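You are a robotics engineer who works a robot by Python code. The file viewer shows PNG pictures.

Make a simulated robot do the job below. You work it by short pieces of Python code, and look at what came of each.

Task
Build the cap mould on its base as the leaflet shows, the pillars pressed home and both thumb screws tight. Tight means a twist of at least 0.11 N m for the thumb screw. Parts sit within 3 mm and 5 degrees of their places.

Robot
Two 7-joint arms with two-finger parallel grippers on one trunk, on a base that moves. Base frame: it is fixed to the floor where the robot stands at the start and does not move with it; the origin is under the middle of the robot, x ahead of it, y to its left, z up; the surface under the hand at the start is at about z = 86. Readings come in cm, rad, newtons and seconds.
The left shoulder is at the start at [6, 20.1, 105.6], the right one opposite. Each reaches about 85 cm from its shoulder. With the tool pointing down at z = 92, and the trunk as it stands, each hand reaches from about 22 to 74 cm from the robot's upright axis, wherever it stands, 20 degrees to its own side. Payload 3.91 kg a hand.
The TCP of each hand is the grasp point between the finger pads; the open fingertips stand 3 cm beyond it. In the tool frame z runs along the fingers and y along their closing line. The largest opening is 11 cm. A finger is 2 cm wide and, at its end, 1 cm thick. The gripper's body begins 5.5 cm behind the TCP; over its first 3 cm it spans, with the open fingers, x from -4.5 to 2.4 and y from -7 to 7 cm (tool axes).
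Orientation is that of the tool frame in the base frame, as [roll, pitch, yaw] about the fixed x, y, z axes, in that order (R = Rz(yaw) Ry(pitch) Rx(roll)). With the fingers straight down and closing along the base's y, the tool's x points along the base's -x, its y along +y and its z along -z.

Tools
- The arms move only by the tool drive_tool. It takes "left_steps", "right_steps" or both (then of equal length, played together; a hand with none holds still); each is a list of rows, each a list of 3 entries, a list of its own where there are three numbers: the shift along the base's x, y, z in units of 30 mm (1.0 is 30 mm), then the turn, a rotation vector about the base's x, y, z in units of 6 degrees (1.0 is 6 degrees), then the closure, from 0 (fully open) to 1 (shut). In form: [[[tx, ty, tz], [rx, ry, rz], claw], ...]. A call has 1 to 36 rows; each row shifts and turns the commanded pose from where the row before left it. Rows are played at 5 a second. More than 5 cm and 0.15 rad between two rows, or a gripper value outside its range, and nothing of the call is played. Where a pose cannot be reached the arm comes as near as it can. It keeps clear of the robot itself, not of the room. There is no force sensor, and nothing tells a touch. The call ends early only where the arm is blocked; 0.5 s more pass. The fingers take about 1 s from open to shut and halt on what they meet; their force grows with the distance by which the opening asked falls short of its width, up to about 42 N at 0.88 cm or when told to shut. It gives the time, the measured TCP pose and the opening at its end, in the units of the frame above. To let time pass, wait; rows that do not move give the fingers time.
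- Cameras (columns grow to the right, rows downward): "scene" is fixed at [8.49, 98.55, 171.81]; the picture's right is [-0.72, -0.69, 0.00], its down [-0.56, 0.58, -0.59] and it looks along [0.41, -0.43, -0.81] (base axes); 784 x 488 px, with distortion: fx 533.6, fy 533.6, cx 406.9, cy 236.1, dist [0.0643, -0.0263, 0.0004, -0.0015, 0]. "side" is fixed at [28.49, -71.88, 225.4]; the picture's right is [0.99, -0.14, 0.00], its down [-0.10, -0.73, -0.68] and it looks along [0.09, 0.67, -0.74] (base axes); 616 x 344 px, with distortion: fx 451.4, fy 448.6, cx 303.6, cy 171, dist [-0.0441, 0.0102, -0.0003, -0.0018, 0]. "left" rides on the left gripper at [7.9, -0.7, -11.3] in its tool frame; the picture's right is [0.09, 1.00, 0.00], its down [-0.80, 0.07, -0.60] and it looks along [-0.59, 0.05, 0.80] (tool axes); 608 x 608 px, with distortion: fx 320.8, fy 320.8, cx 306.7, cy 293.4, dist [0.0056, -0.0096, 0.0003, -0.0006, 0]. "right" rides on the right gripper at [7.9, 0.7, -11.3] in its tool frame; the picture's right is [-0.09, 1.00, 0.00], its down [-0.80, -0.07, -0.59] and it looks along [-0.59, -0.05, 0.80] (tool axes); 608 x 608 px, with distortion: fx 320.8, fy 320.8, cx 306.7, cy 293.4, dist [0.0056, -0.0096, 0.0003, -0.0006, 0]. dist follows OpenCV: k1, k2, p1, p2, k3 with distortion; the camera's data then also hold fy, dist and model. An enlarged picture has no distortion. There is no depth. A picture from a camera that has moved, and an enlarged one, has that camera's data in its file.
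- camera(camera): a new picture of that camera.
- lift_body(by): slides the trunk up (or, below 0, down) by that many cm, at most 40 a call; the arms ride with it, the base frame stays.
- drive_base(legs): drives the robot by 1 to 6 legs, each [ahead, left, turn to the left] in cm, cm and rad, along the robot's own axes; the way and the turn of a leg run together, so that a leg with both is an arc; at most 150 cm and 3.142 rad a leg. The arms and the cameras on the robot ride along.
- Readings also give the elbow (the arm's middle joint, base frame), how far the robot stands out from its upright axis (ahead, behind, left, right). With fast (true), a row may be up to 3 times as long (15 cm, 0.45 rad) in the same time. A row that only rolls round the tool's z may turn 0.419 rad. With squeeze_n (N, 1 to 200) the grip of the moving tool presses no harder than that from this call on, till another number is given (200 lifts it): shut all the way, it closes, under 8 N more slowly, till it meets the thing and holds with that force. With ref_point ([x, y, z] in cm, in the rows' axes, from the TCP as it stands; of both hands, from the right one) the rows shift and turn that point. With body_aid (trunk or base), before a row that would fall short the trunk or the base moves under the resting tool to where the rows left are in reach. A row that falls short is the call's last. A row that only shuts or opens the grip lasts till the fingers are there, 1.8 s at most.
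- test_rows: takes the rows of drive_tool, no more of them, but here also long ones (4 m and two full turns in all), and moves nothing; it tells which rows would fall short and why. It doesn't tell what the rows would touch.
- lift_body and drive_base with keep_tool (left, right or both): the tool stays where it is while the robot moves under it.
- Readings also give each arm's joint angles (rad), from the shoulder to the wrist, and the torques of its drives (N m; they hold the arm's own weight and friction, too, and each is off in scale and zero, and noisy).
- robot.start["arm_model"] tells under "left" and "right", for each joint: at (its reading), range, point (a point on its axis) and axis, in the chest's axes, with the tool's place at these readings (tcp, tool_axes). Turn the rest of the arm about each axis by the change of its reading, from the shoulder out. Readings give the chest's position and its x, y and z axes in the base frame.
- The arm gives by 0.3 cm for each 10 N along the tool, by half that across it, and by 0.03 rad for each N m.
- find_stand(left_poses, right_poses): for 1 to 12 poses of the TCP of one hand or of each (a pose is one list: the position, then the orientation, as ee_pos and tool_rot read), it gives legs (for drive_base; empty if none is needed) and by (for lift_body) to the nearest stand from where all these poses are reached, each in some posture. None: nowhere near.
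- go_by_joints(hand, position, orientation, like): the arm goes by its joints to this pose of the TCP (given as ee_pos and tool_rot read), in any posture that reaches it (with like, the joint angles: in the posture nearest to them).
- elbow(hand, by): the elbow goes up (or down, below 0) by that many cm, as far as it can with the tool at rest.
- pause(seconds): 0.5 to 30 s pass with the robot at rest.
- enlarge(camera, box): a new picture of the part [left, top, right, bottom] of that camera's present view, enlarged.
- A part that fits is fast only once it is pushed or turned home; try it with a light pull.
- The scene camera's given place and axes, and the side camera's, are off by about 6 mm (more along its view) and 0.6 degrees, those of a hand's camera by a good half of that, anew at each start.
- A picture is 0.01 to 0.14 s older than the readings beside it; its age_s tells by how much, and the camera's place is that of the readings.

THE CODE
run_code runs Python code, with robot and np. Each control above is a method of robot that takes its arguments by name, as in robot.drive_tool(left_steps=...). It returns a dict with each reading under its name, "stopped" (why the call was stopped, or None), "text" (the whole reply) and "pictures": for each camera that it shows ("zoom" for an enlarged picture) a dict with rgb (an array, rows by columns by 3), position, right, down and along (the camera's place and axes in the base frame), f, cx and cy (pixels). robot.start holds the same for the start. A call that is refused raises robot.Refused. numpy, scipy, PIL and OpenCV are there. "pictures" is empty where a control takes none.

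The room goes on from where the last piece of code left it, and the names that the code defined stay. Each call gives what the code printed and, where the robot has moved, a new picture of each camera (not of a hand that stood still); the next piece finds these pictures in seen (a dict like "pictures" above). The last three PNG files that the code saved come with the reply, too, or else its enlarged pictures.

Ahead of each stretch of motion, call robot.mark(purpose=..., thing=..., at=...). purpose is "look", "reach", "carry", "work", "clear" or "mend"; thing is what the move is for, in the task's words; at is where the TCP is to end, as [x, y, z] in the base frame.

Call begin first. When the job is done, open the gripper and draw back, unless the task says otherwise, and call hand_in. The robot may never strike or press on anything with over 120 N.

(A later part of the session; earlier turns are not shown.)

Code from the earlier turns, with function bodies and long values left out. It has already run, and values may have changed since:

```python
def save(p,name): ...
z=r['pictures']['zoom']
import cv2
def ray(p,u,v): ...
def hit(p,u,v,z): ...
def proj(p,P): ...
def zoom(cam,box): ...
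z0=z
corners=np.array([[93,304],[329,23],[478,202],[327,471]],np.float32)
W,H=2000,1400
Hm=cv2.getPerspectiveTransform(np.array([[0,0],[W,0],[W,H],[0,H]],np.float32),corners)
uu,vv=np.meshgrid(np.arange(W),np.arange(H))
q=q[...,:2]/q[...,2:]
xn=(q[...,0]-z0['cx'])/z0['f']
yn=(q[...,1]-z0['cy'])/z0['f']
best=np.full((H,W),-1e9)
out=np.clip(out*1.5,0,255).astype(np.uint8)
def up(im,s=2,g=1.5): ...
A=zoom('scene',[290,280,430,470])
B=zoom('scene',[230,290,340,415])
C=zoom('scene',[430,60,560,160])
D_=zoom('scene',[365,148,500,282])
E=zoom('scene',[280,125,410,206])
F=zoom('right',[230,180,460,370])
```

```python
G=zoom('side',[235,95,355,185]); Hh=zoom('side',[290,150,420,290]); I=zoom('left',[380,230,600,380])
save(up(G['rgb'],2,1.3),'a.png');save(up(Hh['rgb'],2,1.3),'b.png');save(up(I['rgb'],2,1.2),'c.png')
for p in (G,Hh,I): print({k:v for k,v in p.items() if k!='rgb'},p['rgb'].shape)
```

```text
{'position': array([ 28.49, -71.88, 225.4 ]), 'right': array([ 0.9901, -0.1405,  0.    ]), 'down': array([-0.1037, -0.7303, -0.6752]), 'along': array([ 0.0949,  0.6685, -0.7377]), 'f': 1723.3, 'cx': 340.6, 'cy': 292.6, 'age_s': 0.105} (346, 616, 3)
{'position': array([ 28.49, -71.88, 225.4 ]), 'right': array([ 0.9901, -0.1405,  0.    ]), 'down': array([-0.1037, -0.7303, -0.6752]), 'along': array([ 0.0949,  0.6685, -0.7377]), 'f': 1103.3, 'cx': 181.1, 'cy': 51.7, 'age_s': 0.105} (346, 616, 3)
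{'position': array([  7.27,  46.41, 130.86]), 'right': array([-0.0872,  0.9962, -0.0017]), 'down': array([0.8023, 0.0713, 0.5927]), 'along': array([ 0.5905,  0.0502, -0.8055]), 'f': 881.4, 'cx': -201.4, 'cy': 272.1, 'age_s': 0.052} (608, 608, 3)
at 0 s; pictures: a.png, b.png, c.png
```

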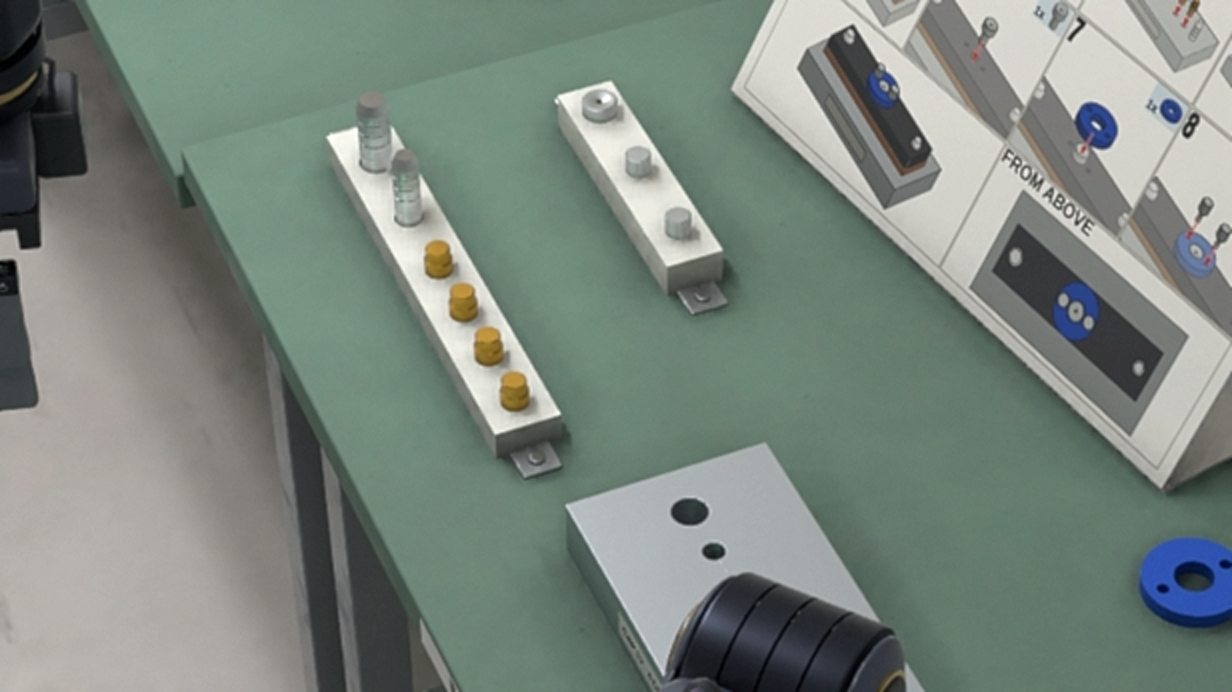

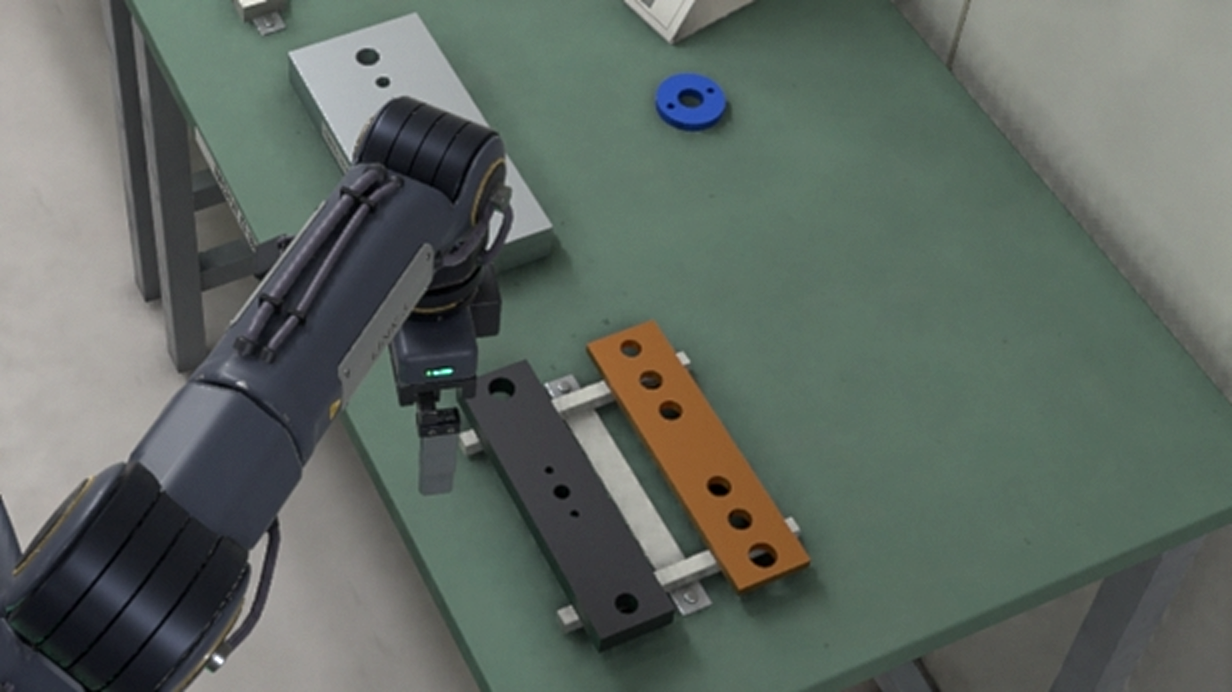

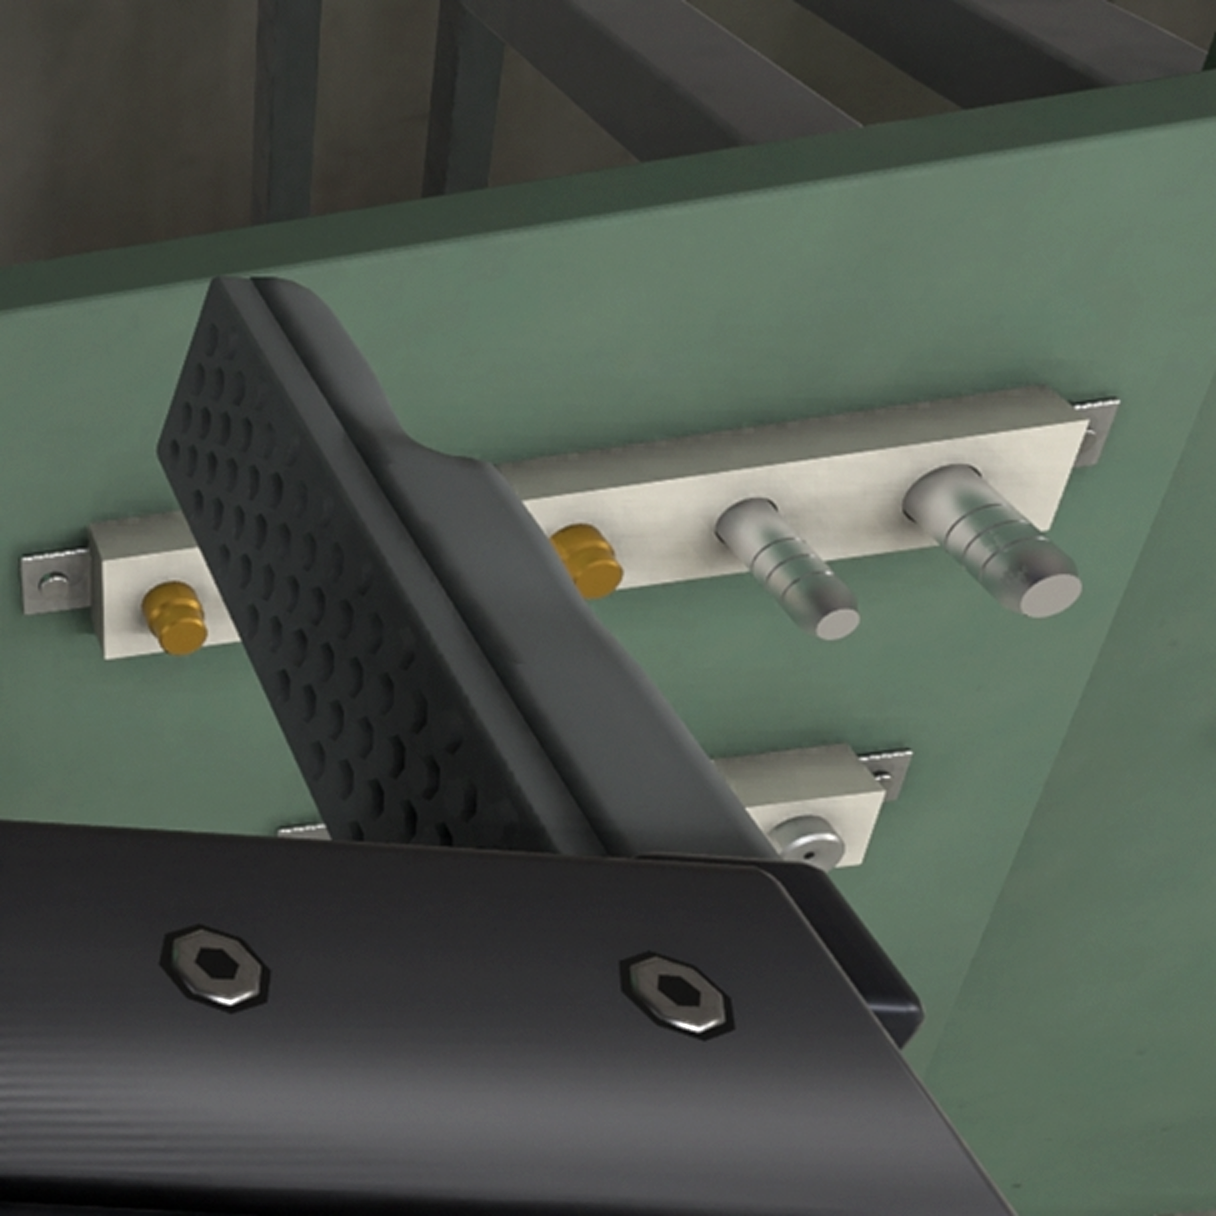

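```python
J=zoom('right',[440,150,608,370]); K=zoom('left',[190,240,380,370]); 
save(up(J['rgb'],2,1.3),'a.png');save(up(K['rgb'],2,1.3),'b.png')
L=zoom('left',[60,200,560,420]); save(up(L['rgb'],2,1.3),'c.png')
```

```text
at 0 s; pictures: a.png, b.png, c.png
```

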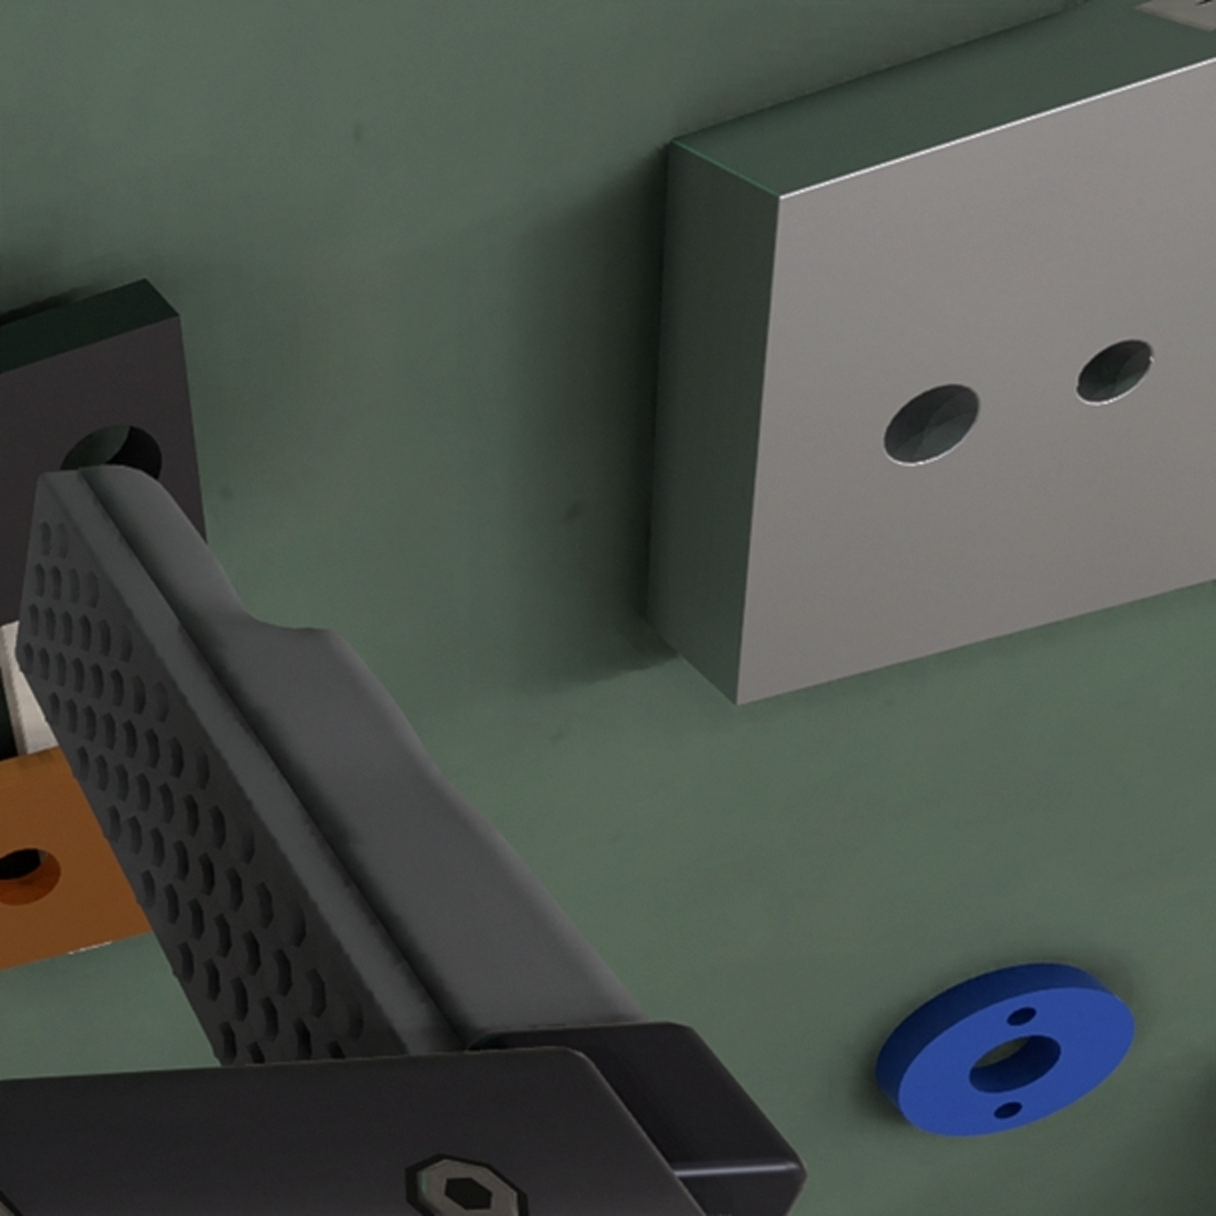

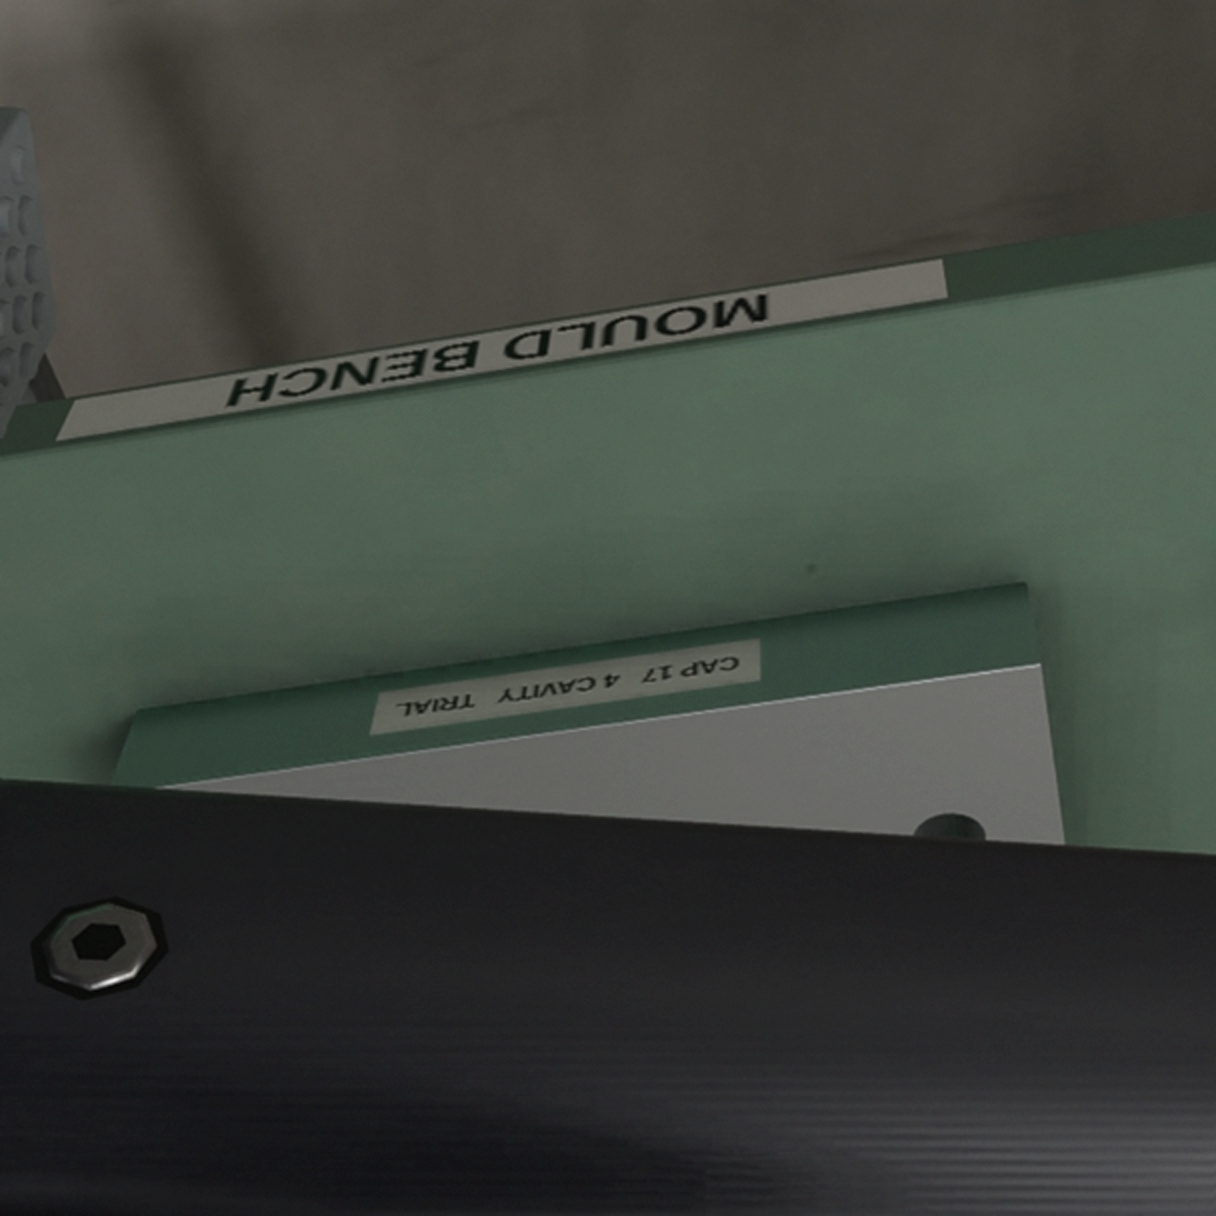

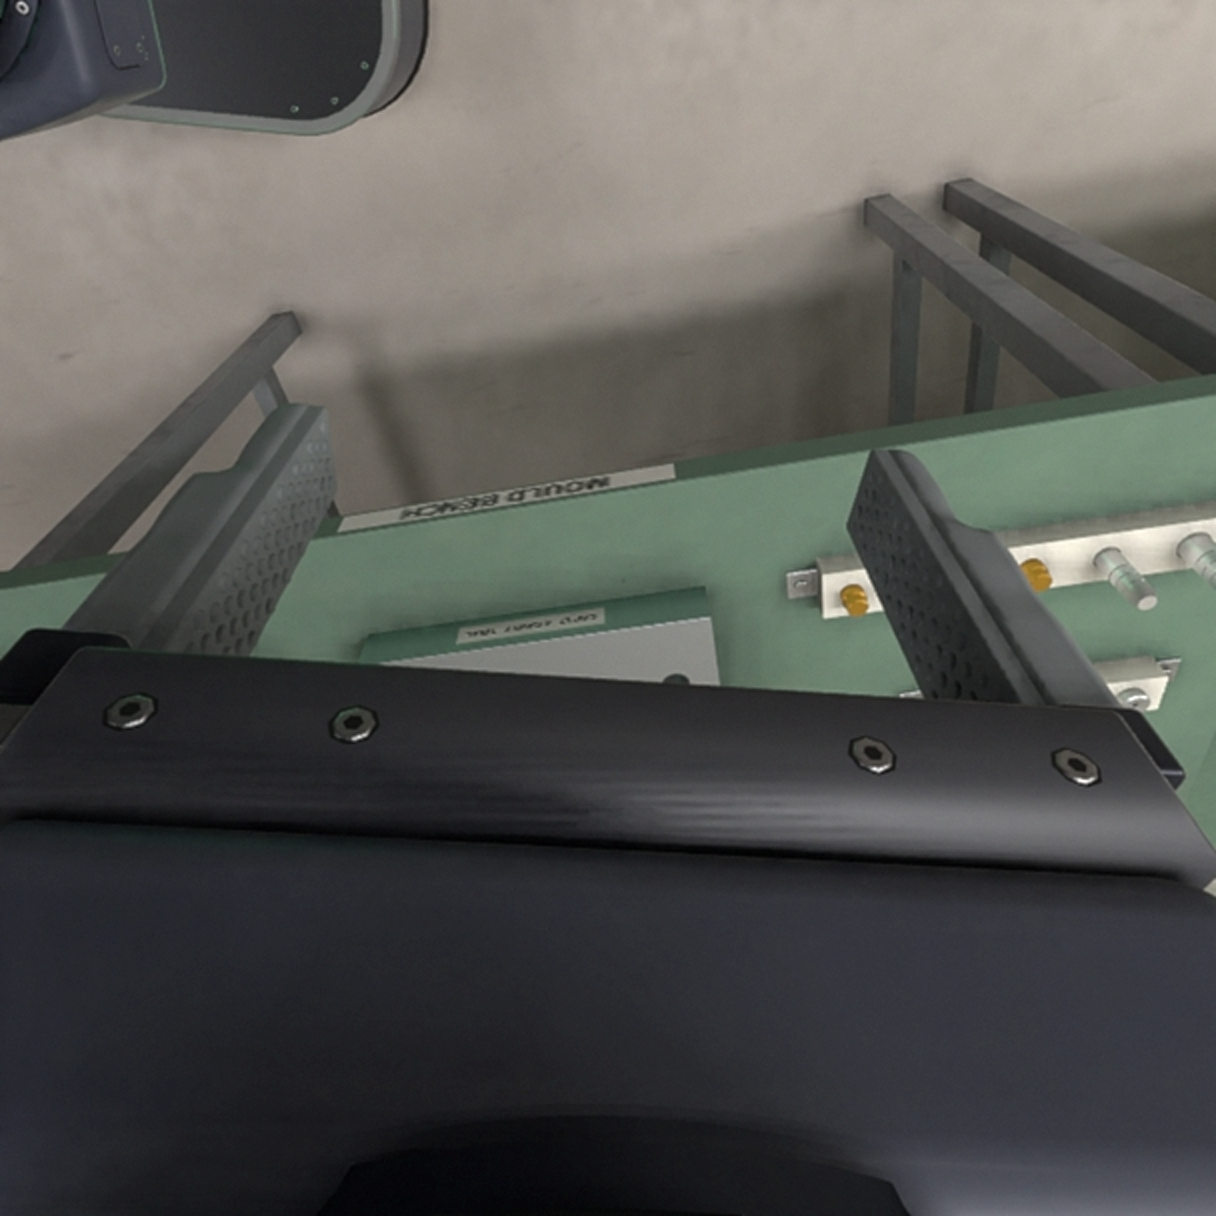

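```python
from scipy.optimize import least_squares
from scipy.spatial.transform import Rotation as Rot
OBS=[] # (cam, pic, name, u, v, sigma)
def add(cam,p,d,s=2,sig=0.7):
    for n,(U,V) in d.items(): OBS.append((cam,p,n,(U+.5)/s-.5,(V+.5)/s-.5,sig))
add('scene',D_,dict(bFL=(366,681),bNL=(774,859),bNR=(1181,188),bFR=(810,46),bNLb=(769,932),bFLb=(371,753),h0=(623.5,678),h1=(680.5,591),h2=(732,511.5),h3=(850,332),h4=(897,260.5),h5=(945.5,186),rgF=(61.5,84.5),rgN=(178,125.5),rgC=(119.5,105)))
add('scene',E,dict(rgF=(641,415.5),rgN=(833,483.5),rgC=(737,449.5)))
add('scene',C,dict(oFR=(669,74),oNR=(879,141),oNL=(499,698),oFL=(273,619),o5=(747,143.5),o4=(696.5,215.5),o3=(648,284.5),o2=(527,456.5),o1=(474,531),o0=(416.5,612.5),
   kFR=(1082,170),kNR=(1303,241),kNL=(952,827),kFL=(713,743),k5=(1167.5,243.5),k0=(862,737),kC=(1021,480.5),kR=(1051.5,430.5),kL=(989.5,531),kNLb=(940,889),kFLb=(705,805),oNLb=(496,731),oFLb=(272,651)))
add('scene',A,dict(r1FR=(970,92),r1NR=(1072,140),r1NL=(626,895),r1FL=(509,828),r2FR=(498,111),r2NR=(585,156),r2NL=(277,588),r2FL=(186,536),
   c3=(992,136.5),c2=(934,230.5),c1=(873.5,330),c0=(809,434.5),p1=(712.5,536),p0=(610.5,696),s1=(493,171.5),s0=(387,317.5),sp=(273.5,482)))
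add('right',F,dict(kNR=(100,582),kNL=(1133,246),kFR=(203,769),k5=(218.5,659.5),kC=(619.5,534.5),kR=(534,561.5),kL=(706.5,507.5),kNLb=(1101,211),oNR=(288,888),o5=(384.5,945),o4=(494,916),o3=(600,887.5),o2=(866.5,816),o1=(983,785)))
add('right',J,dict(bNR=(780,197),bFR=(737,704),h5=(932,424),h4=(1115.5,372),rgN=(1021.5,1016),rgF=(1008,1110.5),rgC=(1015,1064),kNL=(179,316),bNRb=(672,141)))
add('left',I,dict(p0=(1051,595),p1=(837,624),c3=(184,637),r1NL=(1088,420),r1FR=(106,659),r1NR=(103,560),r2NL=(884,790)))
add('left',K,dict(bNL=(1041,664),bNLb=(1027,583),bNRb=(136,711)))
add('side',G,dict(bNL=(567,506),bFL=(766,444),h0=(689.5,511.5),h1=(713.5,551),r1NL=(328,136),r1NR=(496,434),r1FR=(561,414),r2NL=(557,97),r2FL=(611,82),r2NR=(668,266),r2FR=(722,250),rgN=(1162.5,588.5),rgC=(1194,576),p0=(371.5,99),p1=(404.5,155),c0=(438,248),c1=(462.5,291),c2=(488,335),c3=(514,380),s0=(638,154),s1=(678,216)),sig=0.9)
add('side',Hh,dict(bNL=(289,54),bFL=(416,13),h0=(367.5,56.5),h1=(382.5,82),bFR=(552,227),rgN=(670.5,106),rgF=(710.5,90.5),rgC=(690.5,98.5),k0=(501.5,387),kC=(561.5,491.5),kL=(549,470),kR=(574.5,513.5),k5=(626,603),o0=(631,348),o1=(651,379.5),o2=(670.5,410),o3=(719,486),o4=(740,519),o5=(762.5,555),oNL=(586,343),oFL=(654,320),oFR=(810,561),kFL=(526,360)))
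groups=[['bFL','bNL','bNR','bFR']+['h%d'%i for i in range(6)],['bNLb','bFLb','bNRb'],['oFR','oNR','oNL','oFL']+['o%d'%i for i in range(6)],['kFR','kNR','kNL','kFL','k5','k0','kC','kR','kL'],['kNLb','kFLb','oNLb','oFLb'],['r1FR','r1NR','r1NL','r1FL'],['r2FR','r2NR','r2NL','r2FL'],['c0','c1','c2','c3'],['s0','s1'],['rgF','rgN','rgC']]
verts=[('bNL','bNLb'),('bFL','bFLb'),('bNR','bNRb'),('kNL','kNLb'),('kFL','kFLb'),('oNL','oNLb'),('oFL','oFLb')]
CAMS=['scene','side','left','right']
CAL={c:np.zeros(6) for c in CAMS}
def corr(p,cal):
    R=np.array([p['right'],p['down'],p['along']]).T
    U,_,Vt=np.linalg.svd(R); R=U@Vt
    R2=R@Rot.from_rotvec(cal[3:]).as_matrix()
    q=dict(p); q['position']=np.array(p['position'])+R@cal[:3]; q['right'],q['down'],q['along']=R2.T
    return q
PT={}
def solve(verbose=True):
    global CAL,PT
    names=sorted({o[2] for o in OBS}); idx={n:i for i,n in enumerate(names)}
    x0=[CAL[c] for c in CAMS]
    for n in names:
        if n in PT: x0.append(PT[n])
        else:
            o=[o for o in OBS if o[2]==n][0]; x0.append(hit(o[1],o[3],o[4],88))
    x0=np.concatenate(x0)
    def res(x):
        cal={c:x[6*i:6*i+6] for i,c in enumerate(CAMS)}; P=x[24:].reshape(-1,3); r=[]; cache={}
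        for c,p,n,u,v,s in OBS:
            if id(p) not in cache: cache[id(p)]=corr(p,cal[c])
            r+=list((proj(cache[id(p)],P[idx[n]])-[u,v])/s)
        for c in CAMS:
            sp,sr=(0.4,0.007) if c in('scene','side') else (0.2,0.004)
            r+=list(cal[c][:3]/sp/[1,1,1.5])+list(cal[c][3:]/sr)
        for g in groups:
            zz=np.array([P[idx[n],2] for n in g if n in idx]); r+=list((zz-zz.mean())/0.01)
        for a,b in verts: r+=list((P[idx[a],:2]-P[idx[b],:2])/0.01)
        r+=list((P[:,2]-88)/20)
        return np.array(r)
    s=least_squares(res,x0,loss='soft_l1',f_scale=2,x_scale='jac')
    CAL={c:s.x[6*i:6*i+6] for i,c in enumerate(CAMS)}; PT={n:s.x[24+3*i:27+3*i] for n,i in idx.items()}
    r=res(s.x)[:2*len(OBS)].reshape(-1,2)
    if verbose:
        print('rms',np.sqrt((r**2).mean()))
        for o,e in zip(OBS,r):
            if np.hypot(*e)>2.5: print('  big',o[0],o[2],e.round(1))
        for c in CAMS: print(c,CAL[c][:3].round(2),np.degrees(CAL[c][3:]).round(2))
np.set_printoptions(suppress=True,precision=3,linewidth=150)
solve()
for n in PT: print(n,PT[n].round(2))
```

```text
rms 0.3626681578012796
scene [ 0.42  0.15 -0.45] [-0.17 -0.01  0.3 ]
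side [ 0.36  0.13 -0.19] [-0.2   0.28  0.04]
left [-0.01  0.2   0.11] [-0.13 -0.13  0.14]
right [ 0.06 -0.19 -0.06] [ 0.02  0.06 -0.07]
bFL [53.21 60.19 89.3 ]
bFLb [53.21 60.19 85.83]
bFR [60.1  35.07 89.31]
bNL [41.72 57.01 89.31]
bNLb [41.72 57.01 85.83]
bNR [48.61 31.93 89.31]
bNRb [48.61 31.92 85.83]
c0 [36.82 78.51 89.44]
c1 [37.87 74.64 89.44]
c2 [38.94 70.8  89.44]
c3 [40.   66.96 89.44]
h0 [48.32 55.54 89.31]
h1 [49.17 52.44 89.31]
h2 [50.   49.52 89.31]
h3 [51.89 42.58 89.31]
h4 [52.7  39.69 89.31]
h5 [53.53 36.58 89.31]
k0 [53.27 20.5  89.12]
k5 [58.47  1.54 89.12]
kC [55.87 11.02 89.12]
kFL [55.6  22.92 89.11]
kFLb [55.6  22.91 87.16]
kFR [61.7   0.66 89.12]
kL [55.34 12.95 89.12]
kNL [50.05 21.37 89.12]
kNLb [50.05 21.37 87.16]
kNR [56.11 -0.83 89.12]
kR [56.41  9.09 89.12]
o0 [63.92 23.4  88.13]
o1 [64.75 20.32 88.13]
o2 [65.54 17.42 88.13]
o3 [67.45 10.46 88.13]
o4 [68.25  7.55 88.13]
o5 [69.1   4.46 88.13]
oFL [66.2  25.85 88.13]
oFLb [66.2  25.85 87.16]
oFR [72.31  3.59 88.13]
oNL [60.64 24.3  88.14]
oNLb [60.64 24.3  87.16]
oNR [66.74  2.08 88.13]
p0 [34.02 88.64 92.71]
p1 [35.51 83.4  92.58]
r1FL [35.   92.61 87.71]
r1FR [42.44 65.59 87.71]
r1NL [31.14 91.5  87.71]
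r1NR [38.59 64.51 87.71]
r2FL [48.98 93.86 88.07]
r2FR [53.5  77.44 88.07]
r2NL [45.58 92.92 88.07]
r2NR [50.05 76.52 88.07]
rgC [75.18 49.23 86.72]
rgF [77.1  49.86 86.72]
rgN [73.29 48.6  86.72]
s0 [49.53 85.13 89.46]
s1 [51.12 79.37 89.46]
sp [48.44 90.9  88.  ]
at 0 s; pictures: none, as the robot has not moved
```

```python
from scipy.ndimage import map_coordinates, gaussian_filter
def cp(cam,p): return corr(p,CAL[cam])
def circ(q,c,r,w=0.15,n=72,arc=None,sign=0,it=3,fixr=False):
    """fit a level circle at height c[2] in corrected picture q"""
    im=gaussian_filter(q['rgb'].astype(float),(0.8,0.8,0)); c=np.array(c,float)
    a=np.linspace(0,2*np.pi,n,endpoint=False) if arc is None else np.radians(np.linspace(arc[0],arc[1],n))
    for k in range(it):
        t=np.linspace(-w,w,61); d=np.stack([np.cos(a),np.sin(a),0*a],-1)
        P=c+d[:,None,:]*(r+t)[None,:,None]; uv=proj(q,P)
        v=np.stack([map_coordinates(im[...,j],[uv[...,1],uv[...,0]],order=1,mode='nearest') for j in range(3)],-1)
        g=np.gradient(v,axis=1); g=np.linalg.norm(g,axis=-1) if sign==0 else sign*g.sum(-1)
        j=g[:,2:-2].argmax(1)+2; ii=np.arange(len(a))
        gm,g0,gp=g[ii,j-1],g[ii,j],g[ii,j+1]; off=np.clip(0.5*(gm-gp)/(gm-2*g0+gp-1e-9),-1,1)
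        rr=r+t[j]+off*(t[1]-t[0]); E_=c[:2]+d[:,:2]*rr[:,None]
        f=(lambda x:np.linalg.norm(E_-x[:2],axis=1)-(r if fixr else x[2]))
        s=least_squares(f,[c[0],c[1],r],loss='cauchy',f_scale=0.01)
        c[:2]=s.x[:2]; r=r if fixr else s.x[2]; w=max(w*0.6,0.05)
    return c,r,np.median(abs(f(s.x)))
qD,qC,qA,qE=[cp('scene',p) for p in (D_,C,A,E)]
for n,r in zip(['h0','h1','h2','h3','h4','h5'],[1.05,.62,.62,.62,.62,.85]): print(n,circ(qD,PT[n],r))
for n,r in zip(['o0','o1','o2','o3','o4','o5','k0','k5','kC','kL','kR'],[.85,.88,.88,.88,.88,1.05,1.05,.85,.65,.35,.35]): print(n,circ(qC,PT[n],r))
for n,r in (('rgC',1.12),('rgC',2.9),('rgF',.35),('rgN',.35)): print(n,circ(qE,PT[n],r))
for n,r in (('p0',.7),('p1',.5),('c0',.55),('c1',.55),('s0',.7),('s1',.7)): print(n,circ(qA,PT[n],r))
th=np.arctan2(-(PT['h0']-PT['h5'])[0],(PT['h0']-PT['h5'])[1]); print(np.degrees(th))
U=np.array([np.cos(th),np.sin(th),0]); V=np.array([-np.sin(th),np.cos(th),0]); Z=np.array([0,0,1.])
def uvz(P): P=np.asarray(P); return np.array([P@U,P@V,P[2]])
for n in PT: print(n,uvz(PT[n]).round(2),end='; ')
print()
print('edge',uvz(hit(qD,1400/2,510/2,85.83)),uvz(hit(qA,1200/2,400/2,85.83)))
q0=cp('scene',z0)
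print('leaflet bottom',uvz(hit(q0,327,471,85.83)),uvz(hit(q0,478,202,85.83)))
for zz in (105,110,115): print('top',zz,uvz(hit(q0,93,304,zz)),uvz(hit(q0,329,23,zz)))
```

```text
h0 (array([48.33 , 55.551, 89.307]), np.float64(1.0317196219454605), np.float64(0.010341275701334696))
h1 (array([49.183, 52.462, 89.307]), np.float64(0.6283002082815174), np.float64(0.015567176732274812))
h2 (array([49.975, 49.562, 89.307]), np.float64(0.6339993441503164), np.float64(0.00946898575413413))
h3 (array([51.875, 42.608, 89.307]), np.float64(0.6340298450277246), np.float64(0.012892996307203974))
h4 (array([52.678, 39.704, 89.308]), np.float64(0.634060747636761), np.float64(0.011679129214747674))
h5 (array([53.523, 36.608, 89.308]), np.float64(0.8299510969656861), np.float64(0.013798054128676074))
o0 (array([63.916, 23.421, 88.135]), np.float64(0.8310853950491637), np.float64(0.012142658583033039))
o1 (array([64.763, 20.324, 88.135]), np.float64(0.8989004763374157), np.float64(0.009175843675314599))
o2 (array([65.557, 17.424, 88.134]), np.float64(0.8977467567137871), np.float64(0.013864862763578734))
o3 (array([67.478, 10.456, 88.134]), np.float64(0.8939036340377067), np.float64(0.014031413443757634))
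o4 (array([68.259,  7.56 , 88.134]), np.float64(0.9014592648057997), np.float64(0.013993841193743695))
o5 (array([69.116,  4.458, 88.135]), np.float64(1.0228222145102486), np.float64(0.010544212923112029))
k0 (array([53.286, 20.504, 89.118]), np.float64(1.0294538235387205), np.float64(0.008797167362276759))
k5 (array([58.485,  1.538, 89.118]), np.float64(0.8298643787417406), np.float64(0.009906357760967432))
kC (array([55.882, 11.016, 89.117]), np.float64(0.619114384175053), np.float64(0.009711964433687714))
kL (array([55.339, 12.957, 89.117]), np.float64(0.3191290123845818), np.float64(0.010701892701083793))
kR (array([56.427,  9.073, 89.117]), np.float64(0.32899880872733916), np.float64(0.00998342738705535))
rgC (array([75.203, 49.233, 86.719]), np.float64(1.13382523615051), np.float64(0.008030979592115184))
rgC (array([75.201, 49.235, 86.719]), np.float64(2.9052702718518684), np.float64(0.007910515064067702))
rgF (array([77.103, 49.867, 86.718]), np.float64(0.3486597414137244), np.float64(0.009497209742268808))
rgN (array([73.298, 48.604, 86.718]), np.float64(0.35014001391028465), np.float64(0.008309610787827992))
p0 (array([34.031, 88.724, 92.709]), np.float64(0.7472956024426491), np.float64(0.013317568206216879))
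p1 (array([35.521, 83.395, 92.578]), np.float64(0.5401967727304463), np.float64(0.012377349766940993))
c0 (array([36.885, 78.546, 89.439]), np.float64(0.6670741247407171), np.float64(0.02432568476499969))
c1 (array([37.935, 74.673, 89.439]), np.float64(0.6705884497413082), np.float64(0.018070689893922853))
s0 (array([49.632, 85.166, 89.458]), np.float64(0.7197007845521696), np.float64(0.028488103136847964))
s1 (array([51.198, 79.324, 89.458]), np.float64(0.7256378156696689), np.float64(0.02754094037496102))
15.370289735221249
bFL [67.26 43.94 89.3 ]; bFLb [67.26 43.94 85.83]; bFR [67.25 17.89 89.31]; bNL [55.34 43.91 89.31]; bNLb [55.34 43.91 85.83]; bNR [55.34 17.9  89.31]; bNRb [55.34 17.9  85.83]; c0 [56.31 65.94 89.44]; c1 [56.3  61.93 89.44]; c2 [56.32 57.94 89.44]; c3 [56.31 53.97 89.44]; h0 [61.32 40.74 89.31]; h1 [61.31 37.53 89.31]; h2 [61.33 34.5  89.31]; h3 [61.32 27.3  89.31]; h4 [61.33 24.3  89.31]; h5 [61.32 21.09 89.31]; k0 [56.8   5.65 89.12]; k5 [ 56.79 -14.01  89.12]; kC [56.79 -4.18 89.12]; kFL [59.68  7.36 89.11]; kFLb [59.68  7.36 87.16]; kFR [ 59.67 -15.72  89.12]; kL [56.8  -2.18 89.12]; kNL [53.93  7.34 89.12]; kNLb [53.93  7.34 87.16]; kNR [ 53.88 -15.67  89.12]; kR [56.8  -6.19 89.12]; o0 [67.83  5.62 88.13]; o1 [67.82  2.43 88.13]; o2 [67.81 -0.58 88.13]; o3 [67.81 -7.8  88.13]; o4 [ 67.81 -10.81  88.13]; o5 [ 67.81 -14.01  88.13]; oFL [70.68  7.38 88.13]; oFLb [70.68  7.38 87.16]; oFR [ 70.68 -15.71  88.13]; oNL [64.92  7.36 88.14]; oNLb [64.92  7.36 87.16]; oNR [ 64.91 -15.69  88.13]; p0 [56.3  76.45 92.71]; p1 [56.35 71.01 92.58]; r1FL [58.3  80.02 87.71]; r1FR [58.31 51.99 87.71]; r1NL [54.28 79.98 87.71]; r1NR [54.31 51.97 87.71]; r2FL [72.1  77.52 88.07]; r2FR [72.12 60.49 88.07]; r2NL [68.57 77.51 88.07]; r2NR [68.54 60.52 88.07]; rgC [85.55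 27.54 86.72]; rgF [87.56 27.64 86.72]; rgN [83.55 27.44 86.72]; s0 [70.32 68.95 89.46]; s1 [70.32 62.98 89.46]; sp [70.8  74.81 88.  ]; 
edge [45.969 23.179 85.83 ] [46.534 57.659 85.83 ]
leaflet bottom [79.843 75.775 85.83 ] [87.382 34.45  85.83 ]
top 105 [101.721  76.79  105.   ] [110.388  30.476 105.   ]
top 110 [ 96.655  77.992 110.   ] [104.677  35.129 110.   ]
top 115 [ 91.59   79.193 115.   ] [ 98.966  39.783 115.   ]
at 0 s; pictures: none, as the robot has not moved
```

```python
AM=robot.start['arm_model']
def W(u,v,z): return U*u+V*v+Z*z
def Rdown(psi): # psi: yaw from default (camera toward robot), bench frame, deg
    return Rot.from_rotvec([0,0,th+np.radians(psi)]).as_matrix()@np.diag([-1.,1,-1])
def fk(h,q):
    m=AM[h]; R=np.eye(3); t=np.zeros(3); pts=[];axs=[]
    for i in range(7):
        p=np.array(m['point'][i]); a=np.array(m['axis'][i]); a/=np.linalg.norm(a)
        pts.append(R@p+t); axs.append(R@a)
        Ri=Rot.from_rotvec(a*(q[i]-m['at'][i])).as_matrix()
        t=t+R@(p-Ri@p); R=R@Ri
    return R@np.array(m['tcp'])+t, R@np.array(m['tool_axes']).T, np.array(pts), np.array(axs)
def ik(h,P,R,q0,stand,cz=105.56):
    Rb=Rot.from_rotvec([0,0,stand[2]]).as_matrix(); o=np.array([stand[0],stand[1],cz])
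    Pc=Rb.T@(P-o); Rc=Rb.T@R; rg=np.array(AM[h]['range'])
    def f(q):
        p,r,_,_=fk(h,q); return np.r_[p-Pc,30*Rot.from_matrix(r@Rc.T).as_rotvec(),0.02*(q-q0)[:6]]
    s=least_squares(f,np.clip(q0,rg[:,0]+.01,rg[:,1]-.01),bounds=(rg[:,0],rg[:,1]))
    return s.x,np.linalg.norm(f(s.x)[:6])
for su,sv in ((16,32),(19,32)):
    st=list(W(su,sv,0)[:2])+[th]; print('stand',su,sv,np.round(st,2))
    for h,L_ in (('left',[(56.3,76.4,92,90),(56.3,76.4,92,-90),(56.3,76.4,92,0),(70.8,74.8,91,90),(61.3,40.7,93,90),(61.3,21,93,90),(61.3,21,93,-90),(61.3,31,96,0)]),('right',[(67.8,-4.2,90,90),(67.8,-4.2,90,-90),(61.3,31,92,90),(61.3,31,92,-90),(85.5,27.5,89,0),(85.5,27.5,100,0)])):
        for u,v,z_,ps in L_:
            q0=np.array(AM['right']['at'])*([1]*7 if h=='right' else [-1,1,-1,1,-1,1,-1]); q0[6]=0
            q,e=ik(h,W(u,v,z_),Rdown(ps),q0,st); print(h,(u,v,z_,ps),q.round(2),round(e,2))
def pose(P,R): return [list(map(float,P)),list(map(float,Rot.from_matrix(R).as_euler('xyz')))]
try:
    r=robot.find_stand(left_poses=[sum(pose(W(*a[:3]),Rdown(a[3])),[]) for a in [(56.3,76.4,92,90),(70.8,74.8,91,90),(61.3,21,93,90)]],right_poses=[sum(pose(W(*a[:3]),Rdown(a[3])),[]) for a in [(67.8,-4.2,90,90),(61.3,31,92,90),(85.5,27.5,89,0)]])
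    print(r['text'])
except Exception as e: print(e)
```

```text
stand 16 32 [ 6.95 35.1   0.27]
left (56.3, 76.4, 92, 90) [ 0.17  0.45 -0.49  1.71 -0.11  0.84  1.04] 0.0
left (56.3, 76.4, 92, -90) [ 0.17  0.45 -0.49  1.71 -0.11  0.84 -2.1 ] 0.0
left (56.3, 76.4, 92, 0) [ 0.17  0.45 -0.49  1.71 -0.11  0.84 -0.53] 0.0
left (70.8, 74.8, 91, 90) [ 0.11  0.82 -0.51  1.17  0.06  1.07  1.1 ] 0.0
left (61.3, 40.7, 93, 90) [-0.44  0.67 -0.16  1.75 -0.31  0.87  2.1 ] 0.0
left (61.3, 21, 93, 90) [-0.77  1.   -0.14  1.35 -0.17  1.03  2.35] 0.0
left (61.3, 21, 93, -90) [-0.77  1.   -0.14  1.35 -0.17  1.03 -0.79] 0.0
left (61.3, 31, 96, 0) [-0.6   0.76 -0.1   1.57 -0.28  1.01  0.7 ] 0.0
right (67.8, -4.2, 90, 90) [ 0.27  0.68 -0.02  1.44 -0.4   0.96 -1.63] 0.0
right (67.8, -4.2, 90, -90) [ 0.27  0.68 -0.02  1.44 -0.4   0.96  1.51] 0.0
right (61.3, 31, 92, 90) [-0.3   0.81  0.25  1.64 -0.6   0.98 -0.67] 0.0
right (61.3, 31, 92, -90) [-0.3   0.81  0.25  1.64 -0.6   0.98  2.48] 0.0
right (85.5, 27.5, 89, 0) [-0.25  1.58  0.15  0.03 -0.49  1.6   0.25] 0.54
right (85.5, 27.5, 100, 0) [-0.31  1.42 -0.14  0.03 -0.2   1.74  0.25] 1.84
stand 19 32 [ 9.84 35.89  0.27]
left (56.3, 76.4, 92, 90) [ 0.2   0.38 -0.48  1.8  -0.15  0.8   1.04] 0.0
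left (56.3, 76.4, 92, -90) [ 0.2   0.38 -0.48  1.8  -0.16  0.8  -2.1 ] 0.0
left (56.3, 76.4, 92, 0) [ 0.2   0.38 -0.48  1.8  -0.16  0.8  -0.53] 0.0
left (70.8, 74.8, 91, 90) [ 0.1   0.74 -0.51  1.31  0.03  1.    1.09] 0.0
left (61.3, 40.7, 93, 90) [-0.44  0.61 -0.11  1.86 -0.36  0.83  2.18] 0.0
left (61.3, 21, 93, 90) [-0.78  0.95 -0.1   1.46 -0.22  0.98  2.43] 0.0
left (61.3, 21, 93, -90) [-0.78  0.95 -0.1   1.46 -0.22  0.98 -0.71] 0.0
left (61.3, 31, 96, 0) [-0.6   0.71 -0.04  1.68 -0.32  0.97  0.78] 0.0
right (67.8, -4.2, 90, 90) [ 0.27  0.61 -0.05  1.57 -0.4   0.9  -1.64] 0.0
right (67.8, -4.2, 90, -90) [ 0.27  0.61 -0.05  1.57 -0.4   0.9   1.5 ] 0.0
right (61.3, 31, 92, 90) [-0.31  0.77  0.27  1.75 -0.62  0.94 -0.6 ] 0.0
right (61.3, 31, 92, -90) [-0.31  0.77  0.27  1.75 -0.62  0.94  2.54] 0.0
right (85.5, 27.5, 89, 0) [-0.21  1.35  0.2   0.53 -0.54  1.4   0.39] 0.0
right (85.5, 27.5, 100, 0) [-0.29  1.31  0.22  0.28 -0.55  1.68  0.33] 0.0
legs: [[22.5, 37.5, 0.0], [0.0, 0.0, 0.262]]
by: -10.0
at 0 s; pictures: scene, side
```

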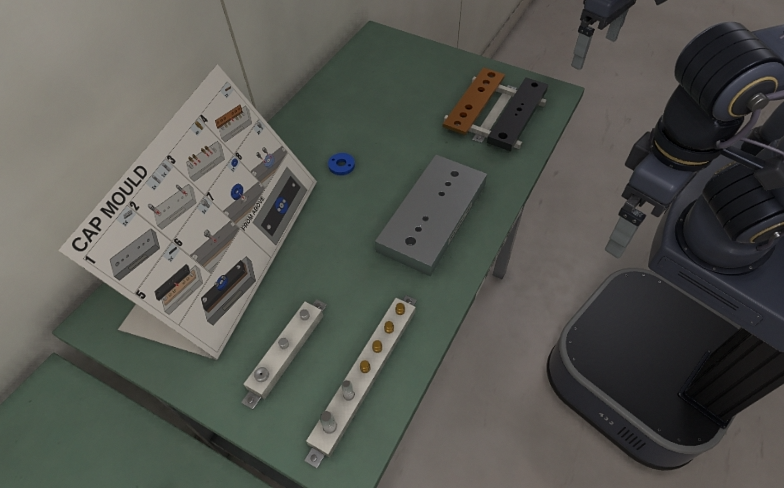

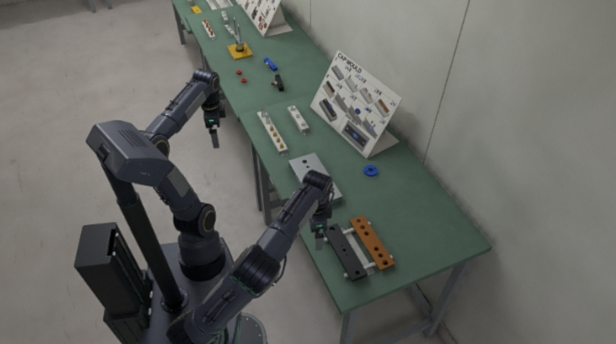

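```python
tgt=W(22,33,0)[:2]; x,y,hd=robot.start['robot x, y, heading']; dth=th-hd
d=Rot.from_rotvec([0,0,-hd]).as_matrix()[:2,:2]@(tgt-[x,y])
Vm=np.array([[np.sin(dth),-(1-np.cos(dth))],[1-np.cos(dth),np.sin(dth)]])/dth
leg=list(np.linalg.solve(Vm,d))+[dth]; print(leg)
robot.mark(purpose='reach',thing='pillars and mould base (stand at the bench)',at=list(map(float,W(37,80,119.5))))
r=robot.drive_base(legs=[[float(a) for a in leg]]); last=r; print(r['text'])
```

```text
[np.float64(17.69407758791967), np.float64(35.26159345487146), np.float64(0.26526216286509824)]
time_s: 2.8
left_ee_pos: [15.81, 86.81, 119.62]
left_tool_rot: [-3.138, -0.003, -2.882]
left_opening: 10.96
left_joint angles: [1.03, -0.403, 0.026, 1.63, -0.176, 1.618, -1.04]
left_joint torques: [-0.04, -3.93, 1.05, -5.58, -0.05, 0.06, 0.0]
left_elbow: [7.32, 56.62, 138.75]
right_ee_pos: [53.99, 55.76, 110.66]
right_tool_rot: [-3.141, -0.002, -2.882]
right_opening: 10.99
right_joint angles: [-0.536, 0.733, 0.36, 1.218, -0.469, 1.513, 0.937]
right_joint torques: [-3.9, -13.57, 2.82, -7.62, 0.14, -0.1, 0.02]
right_elbow: [42.63, 26.85, 132.98]
trunk travel left (down, up): [-50.0, 9.0]
robot x, y, heading: [13.21, 37.2, 0.255]
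stands out: [49.3, 28.7, 54.1, 29.5]
chest position: [13.4, 37.65, 105.53]
chest axes: [[0.9667, 0.2559, -0.0012], [-0.2559, 0.9667, -0.0011], [0.0009, 0.0014, 1.0]]
at 3 s; pictures: scene, right, left, side
```

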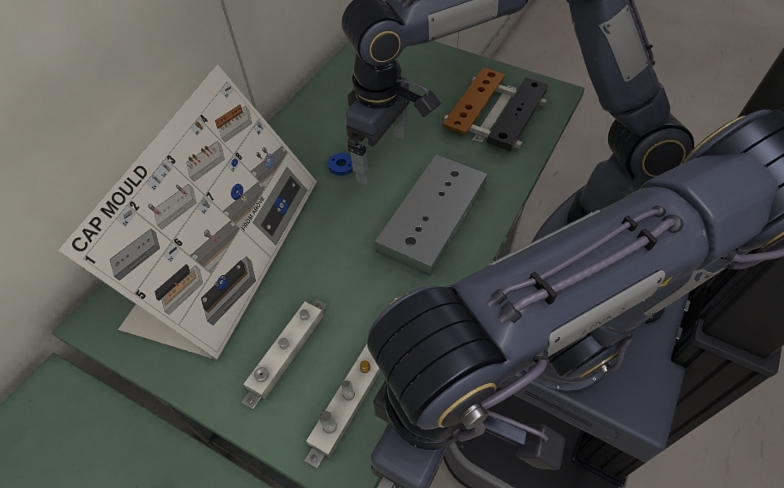

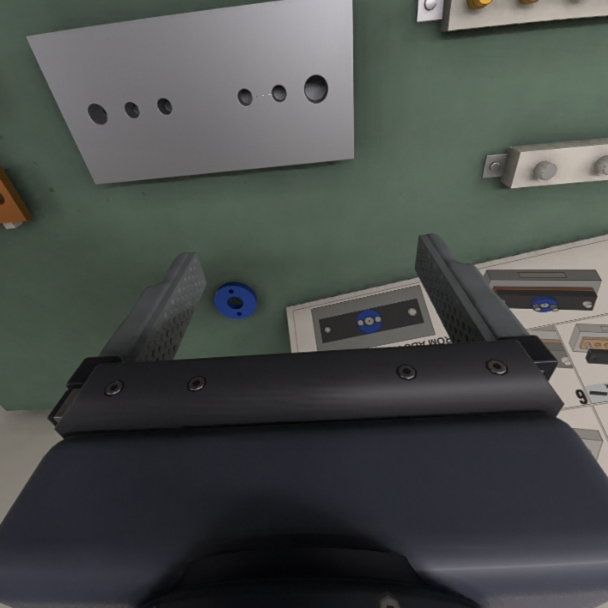

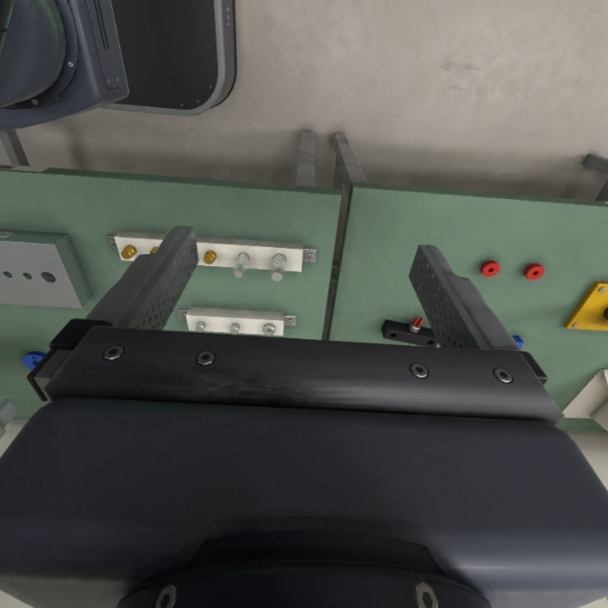

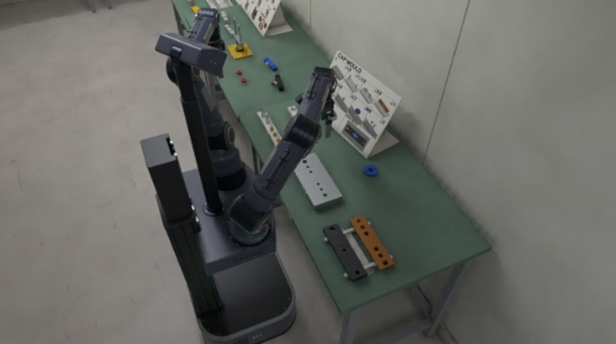

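```python
def over(cam,p,names=None,s=2,g=1.3,extra=()):
    im=up(p['rgb'],s,g); q=cp(cam,p)
    for n,P in list(PT.items())+list(extra):
        if names is not None and n not in names: continue
        if (np.array(P)-q['position'])@q['along']<1: continue
        u,v=(proj(q,P)+.5)*s-.5
        if 0<=u<im.shape[1] and 0<=v<im.shape[0]:
            cv2.drawMarker(im,(int(round(u)),int(round(v))),(255,0,0),cv2.MARKER_CROSS,7,1); cv2.putText(im,n,(int(u)+6,int(v)-6),0,0.45,(255,255,0),1)
    return im
R1=zoom('right',[20,0,360,330]); L1=zoom('left',[100,180,330,360]); L2=zoom('left',[0,215,150,365]); R2=zoom('right',[400,0,608,208])
save(over('right',R1),'a.png'); save(over('left',L1),'b.png'); save(over('left',L2),'c.png')
print(R1['position'],L1['position'],last['left_ee_pos'],type(last['left_ee_pos']))
for i in range(3):
    p=robot.camera(camera='left'); print(p['pictures']['left']['position'],p['pictures']['left']['along'], p.get('left_ee_pos'))
```

```text
[ 46.24  54.45 122.13] [  8.47  84.12 130.91] [15.81, 86.81, 119.62] <class 'list'>
[  8.47  84.12 130.91] [ 0.558  0.199 -0.806] None
[  8.47  84.12 130.91] [ 0.558  0.199 -0.806] None
[  8.47  84.12 130.91] [ 0.558  0.199 -0.806] None
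at 3 s; pictures: a.png, b.png, c.png
```

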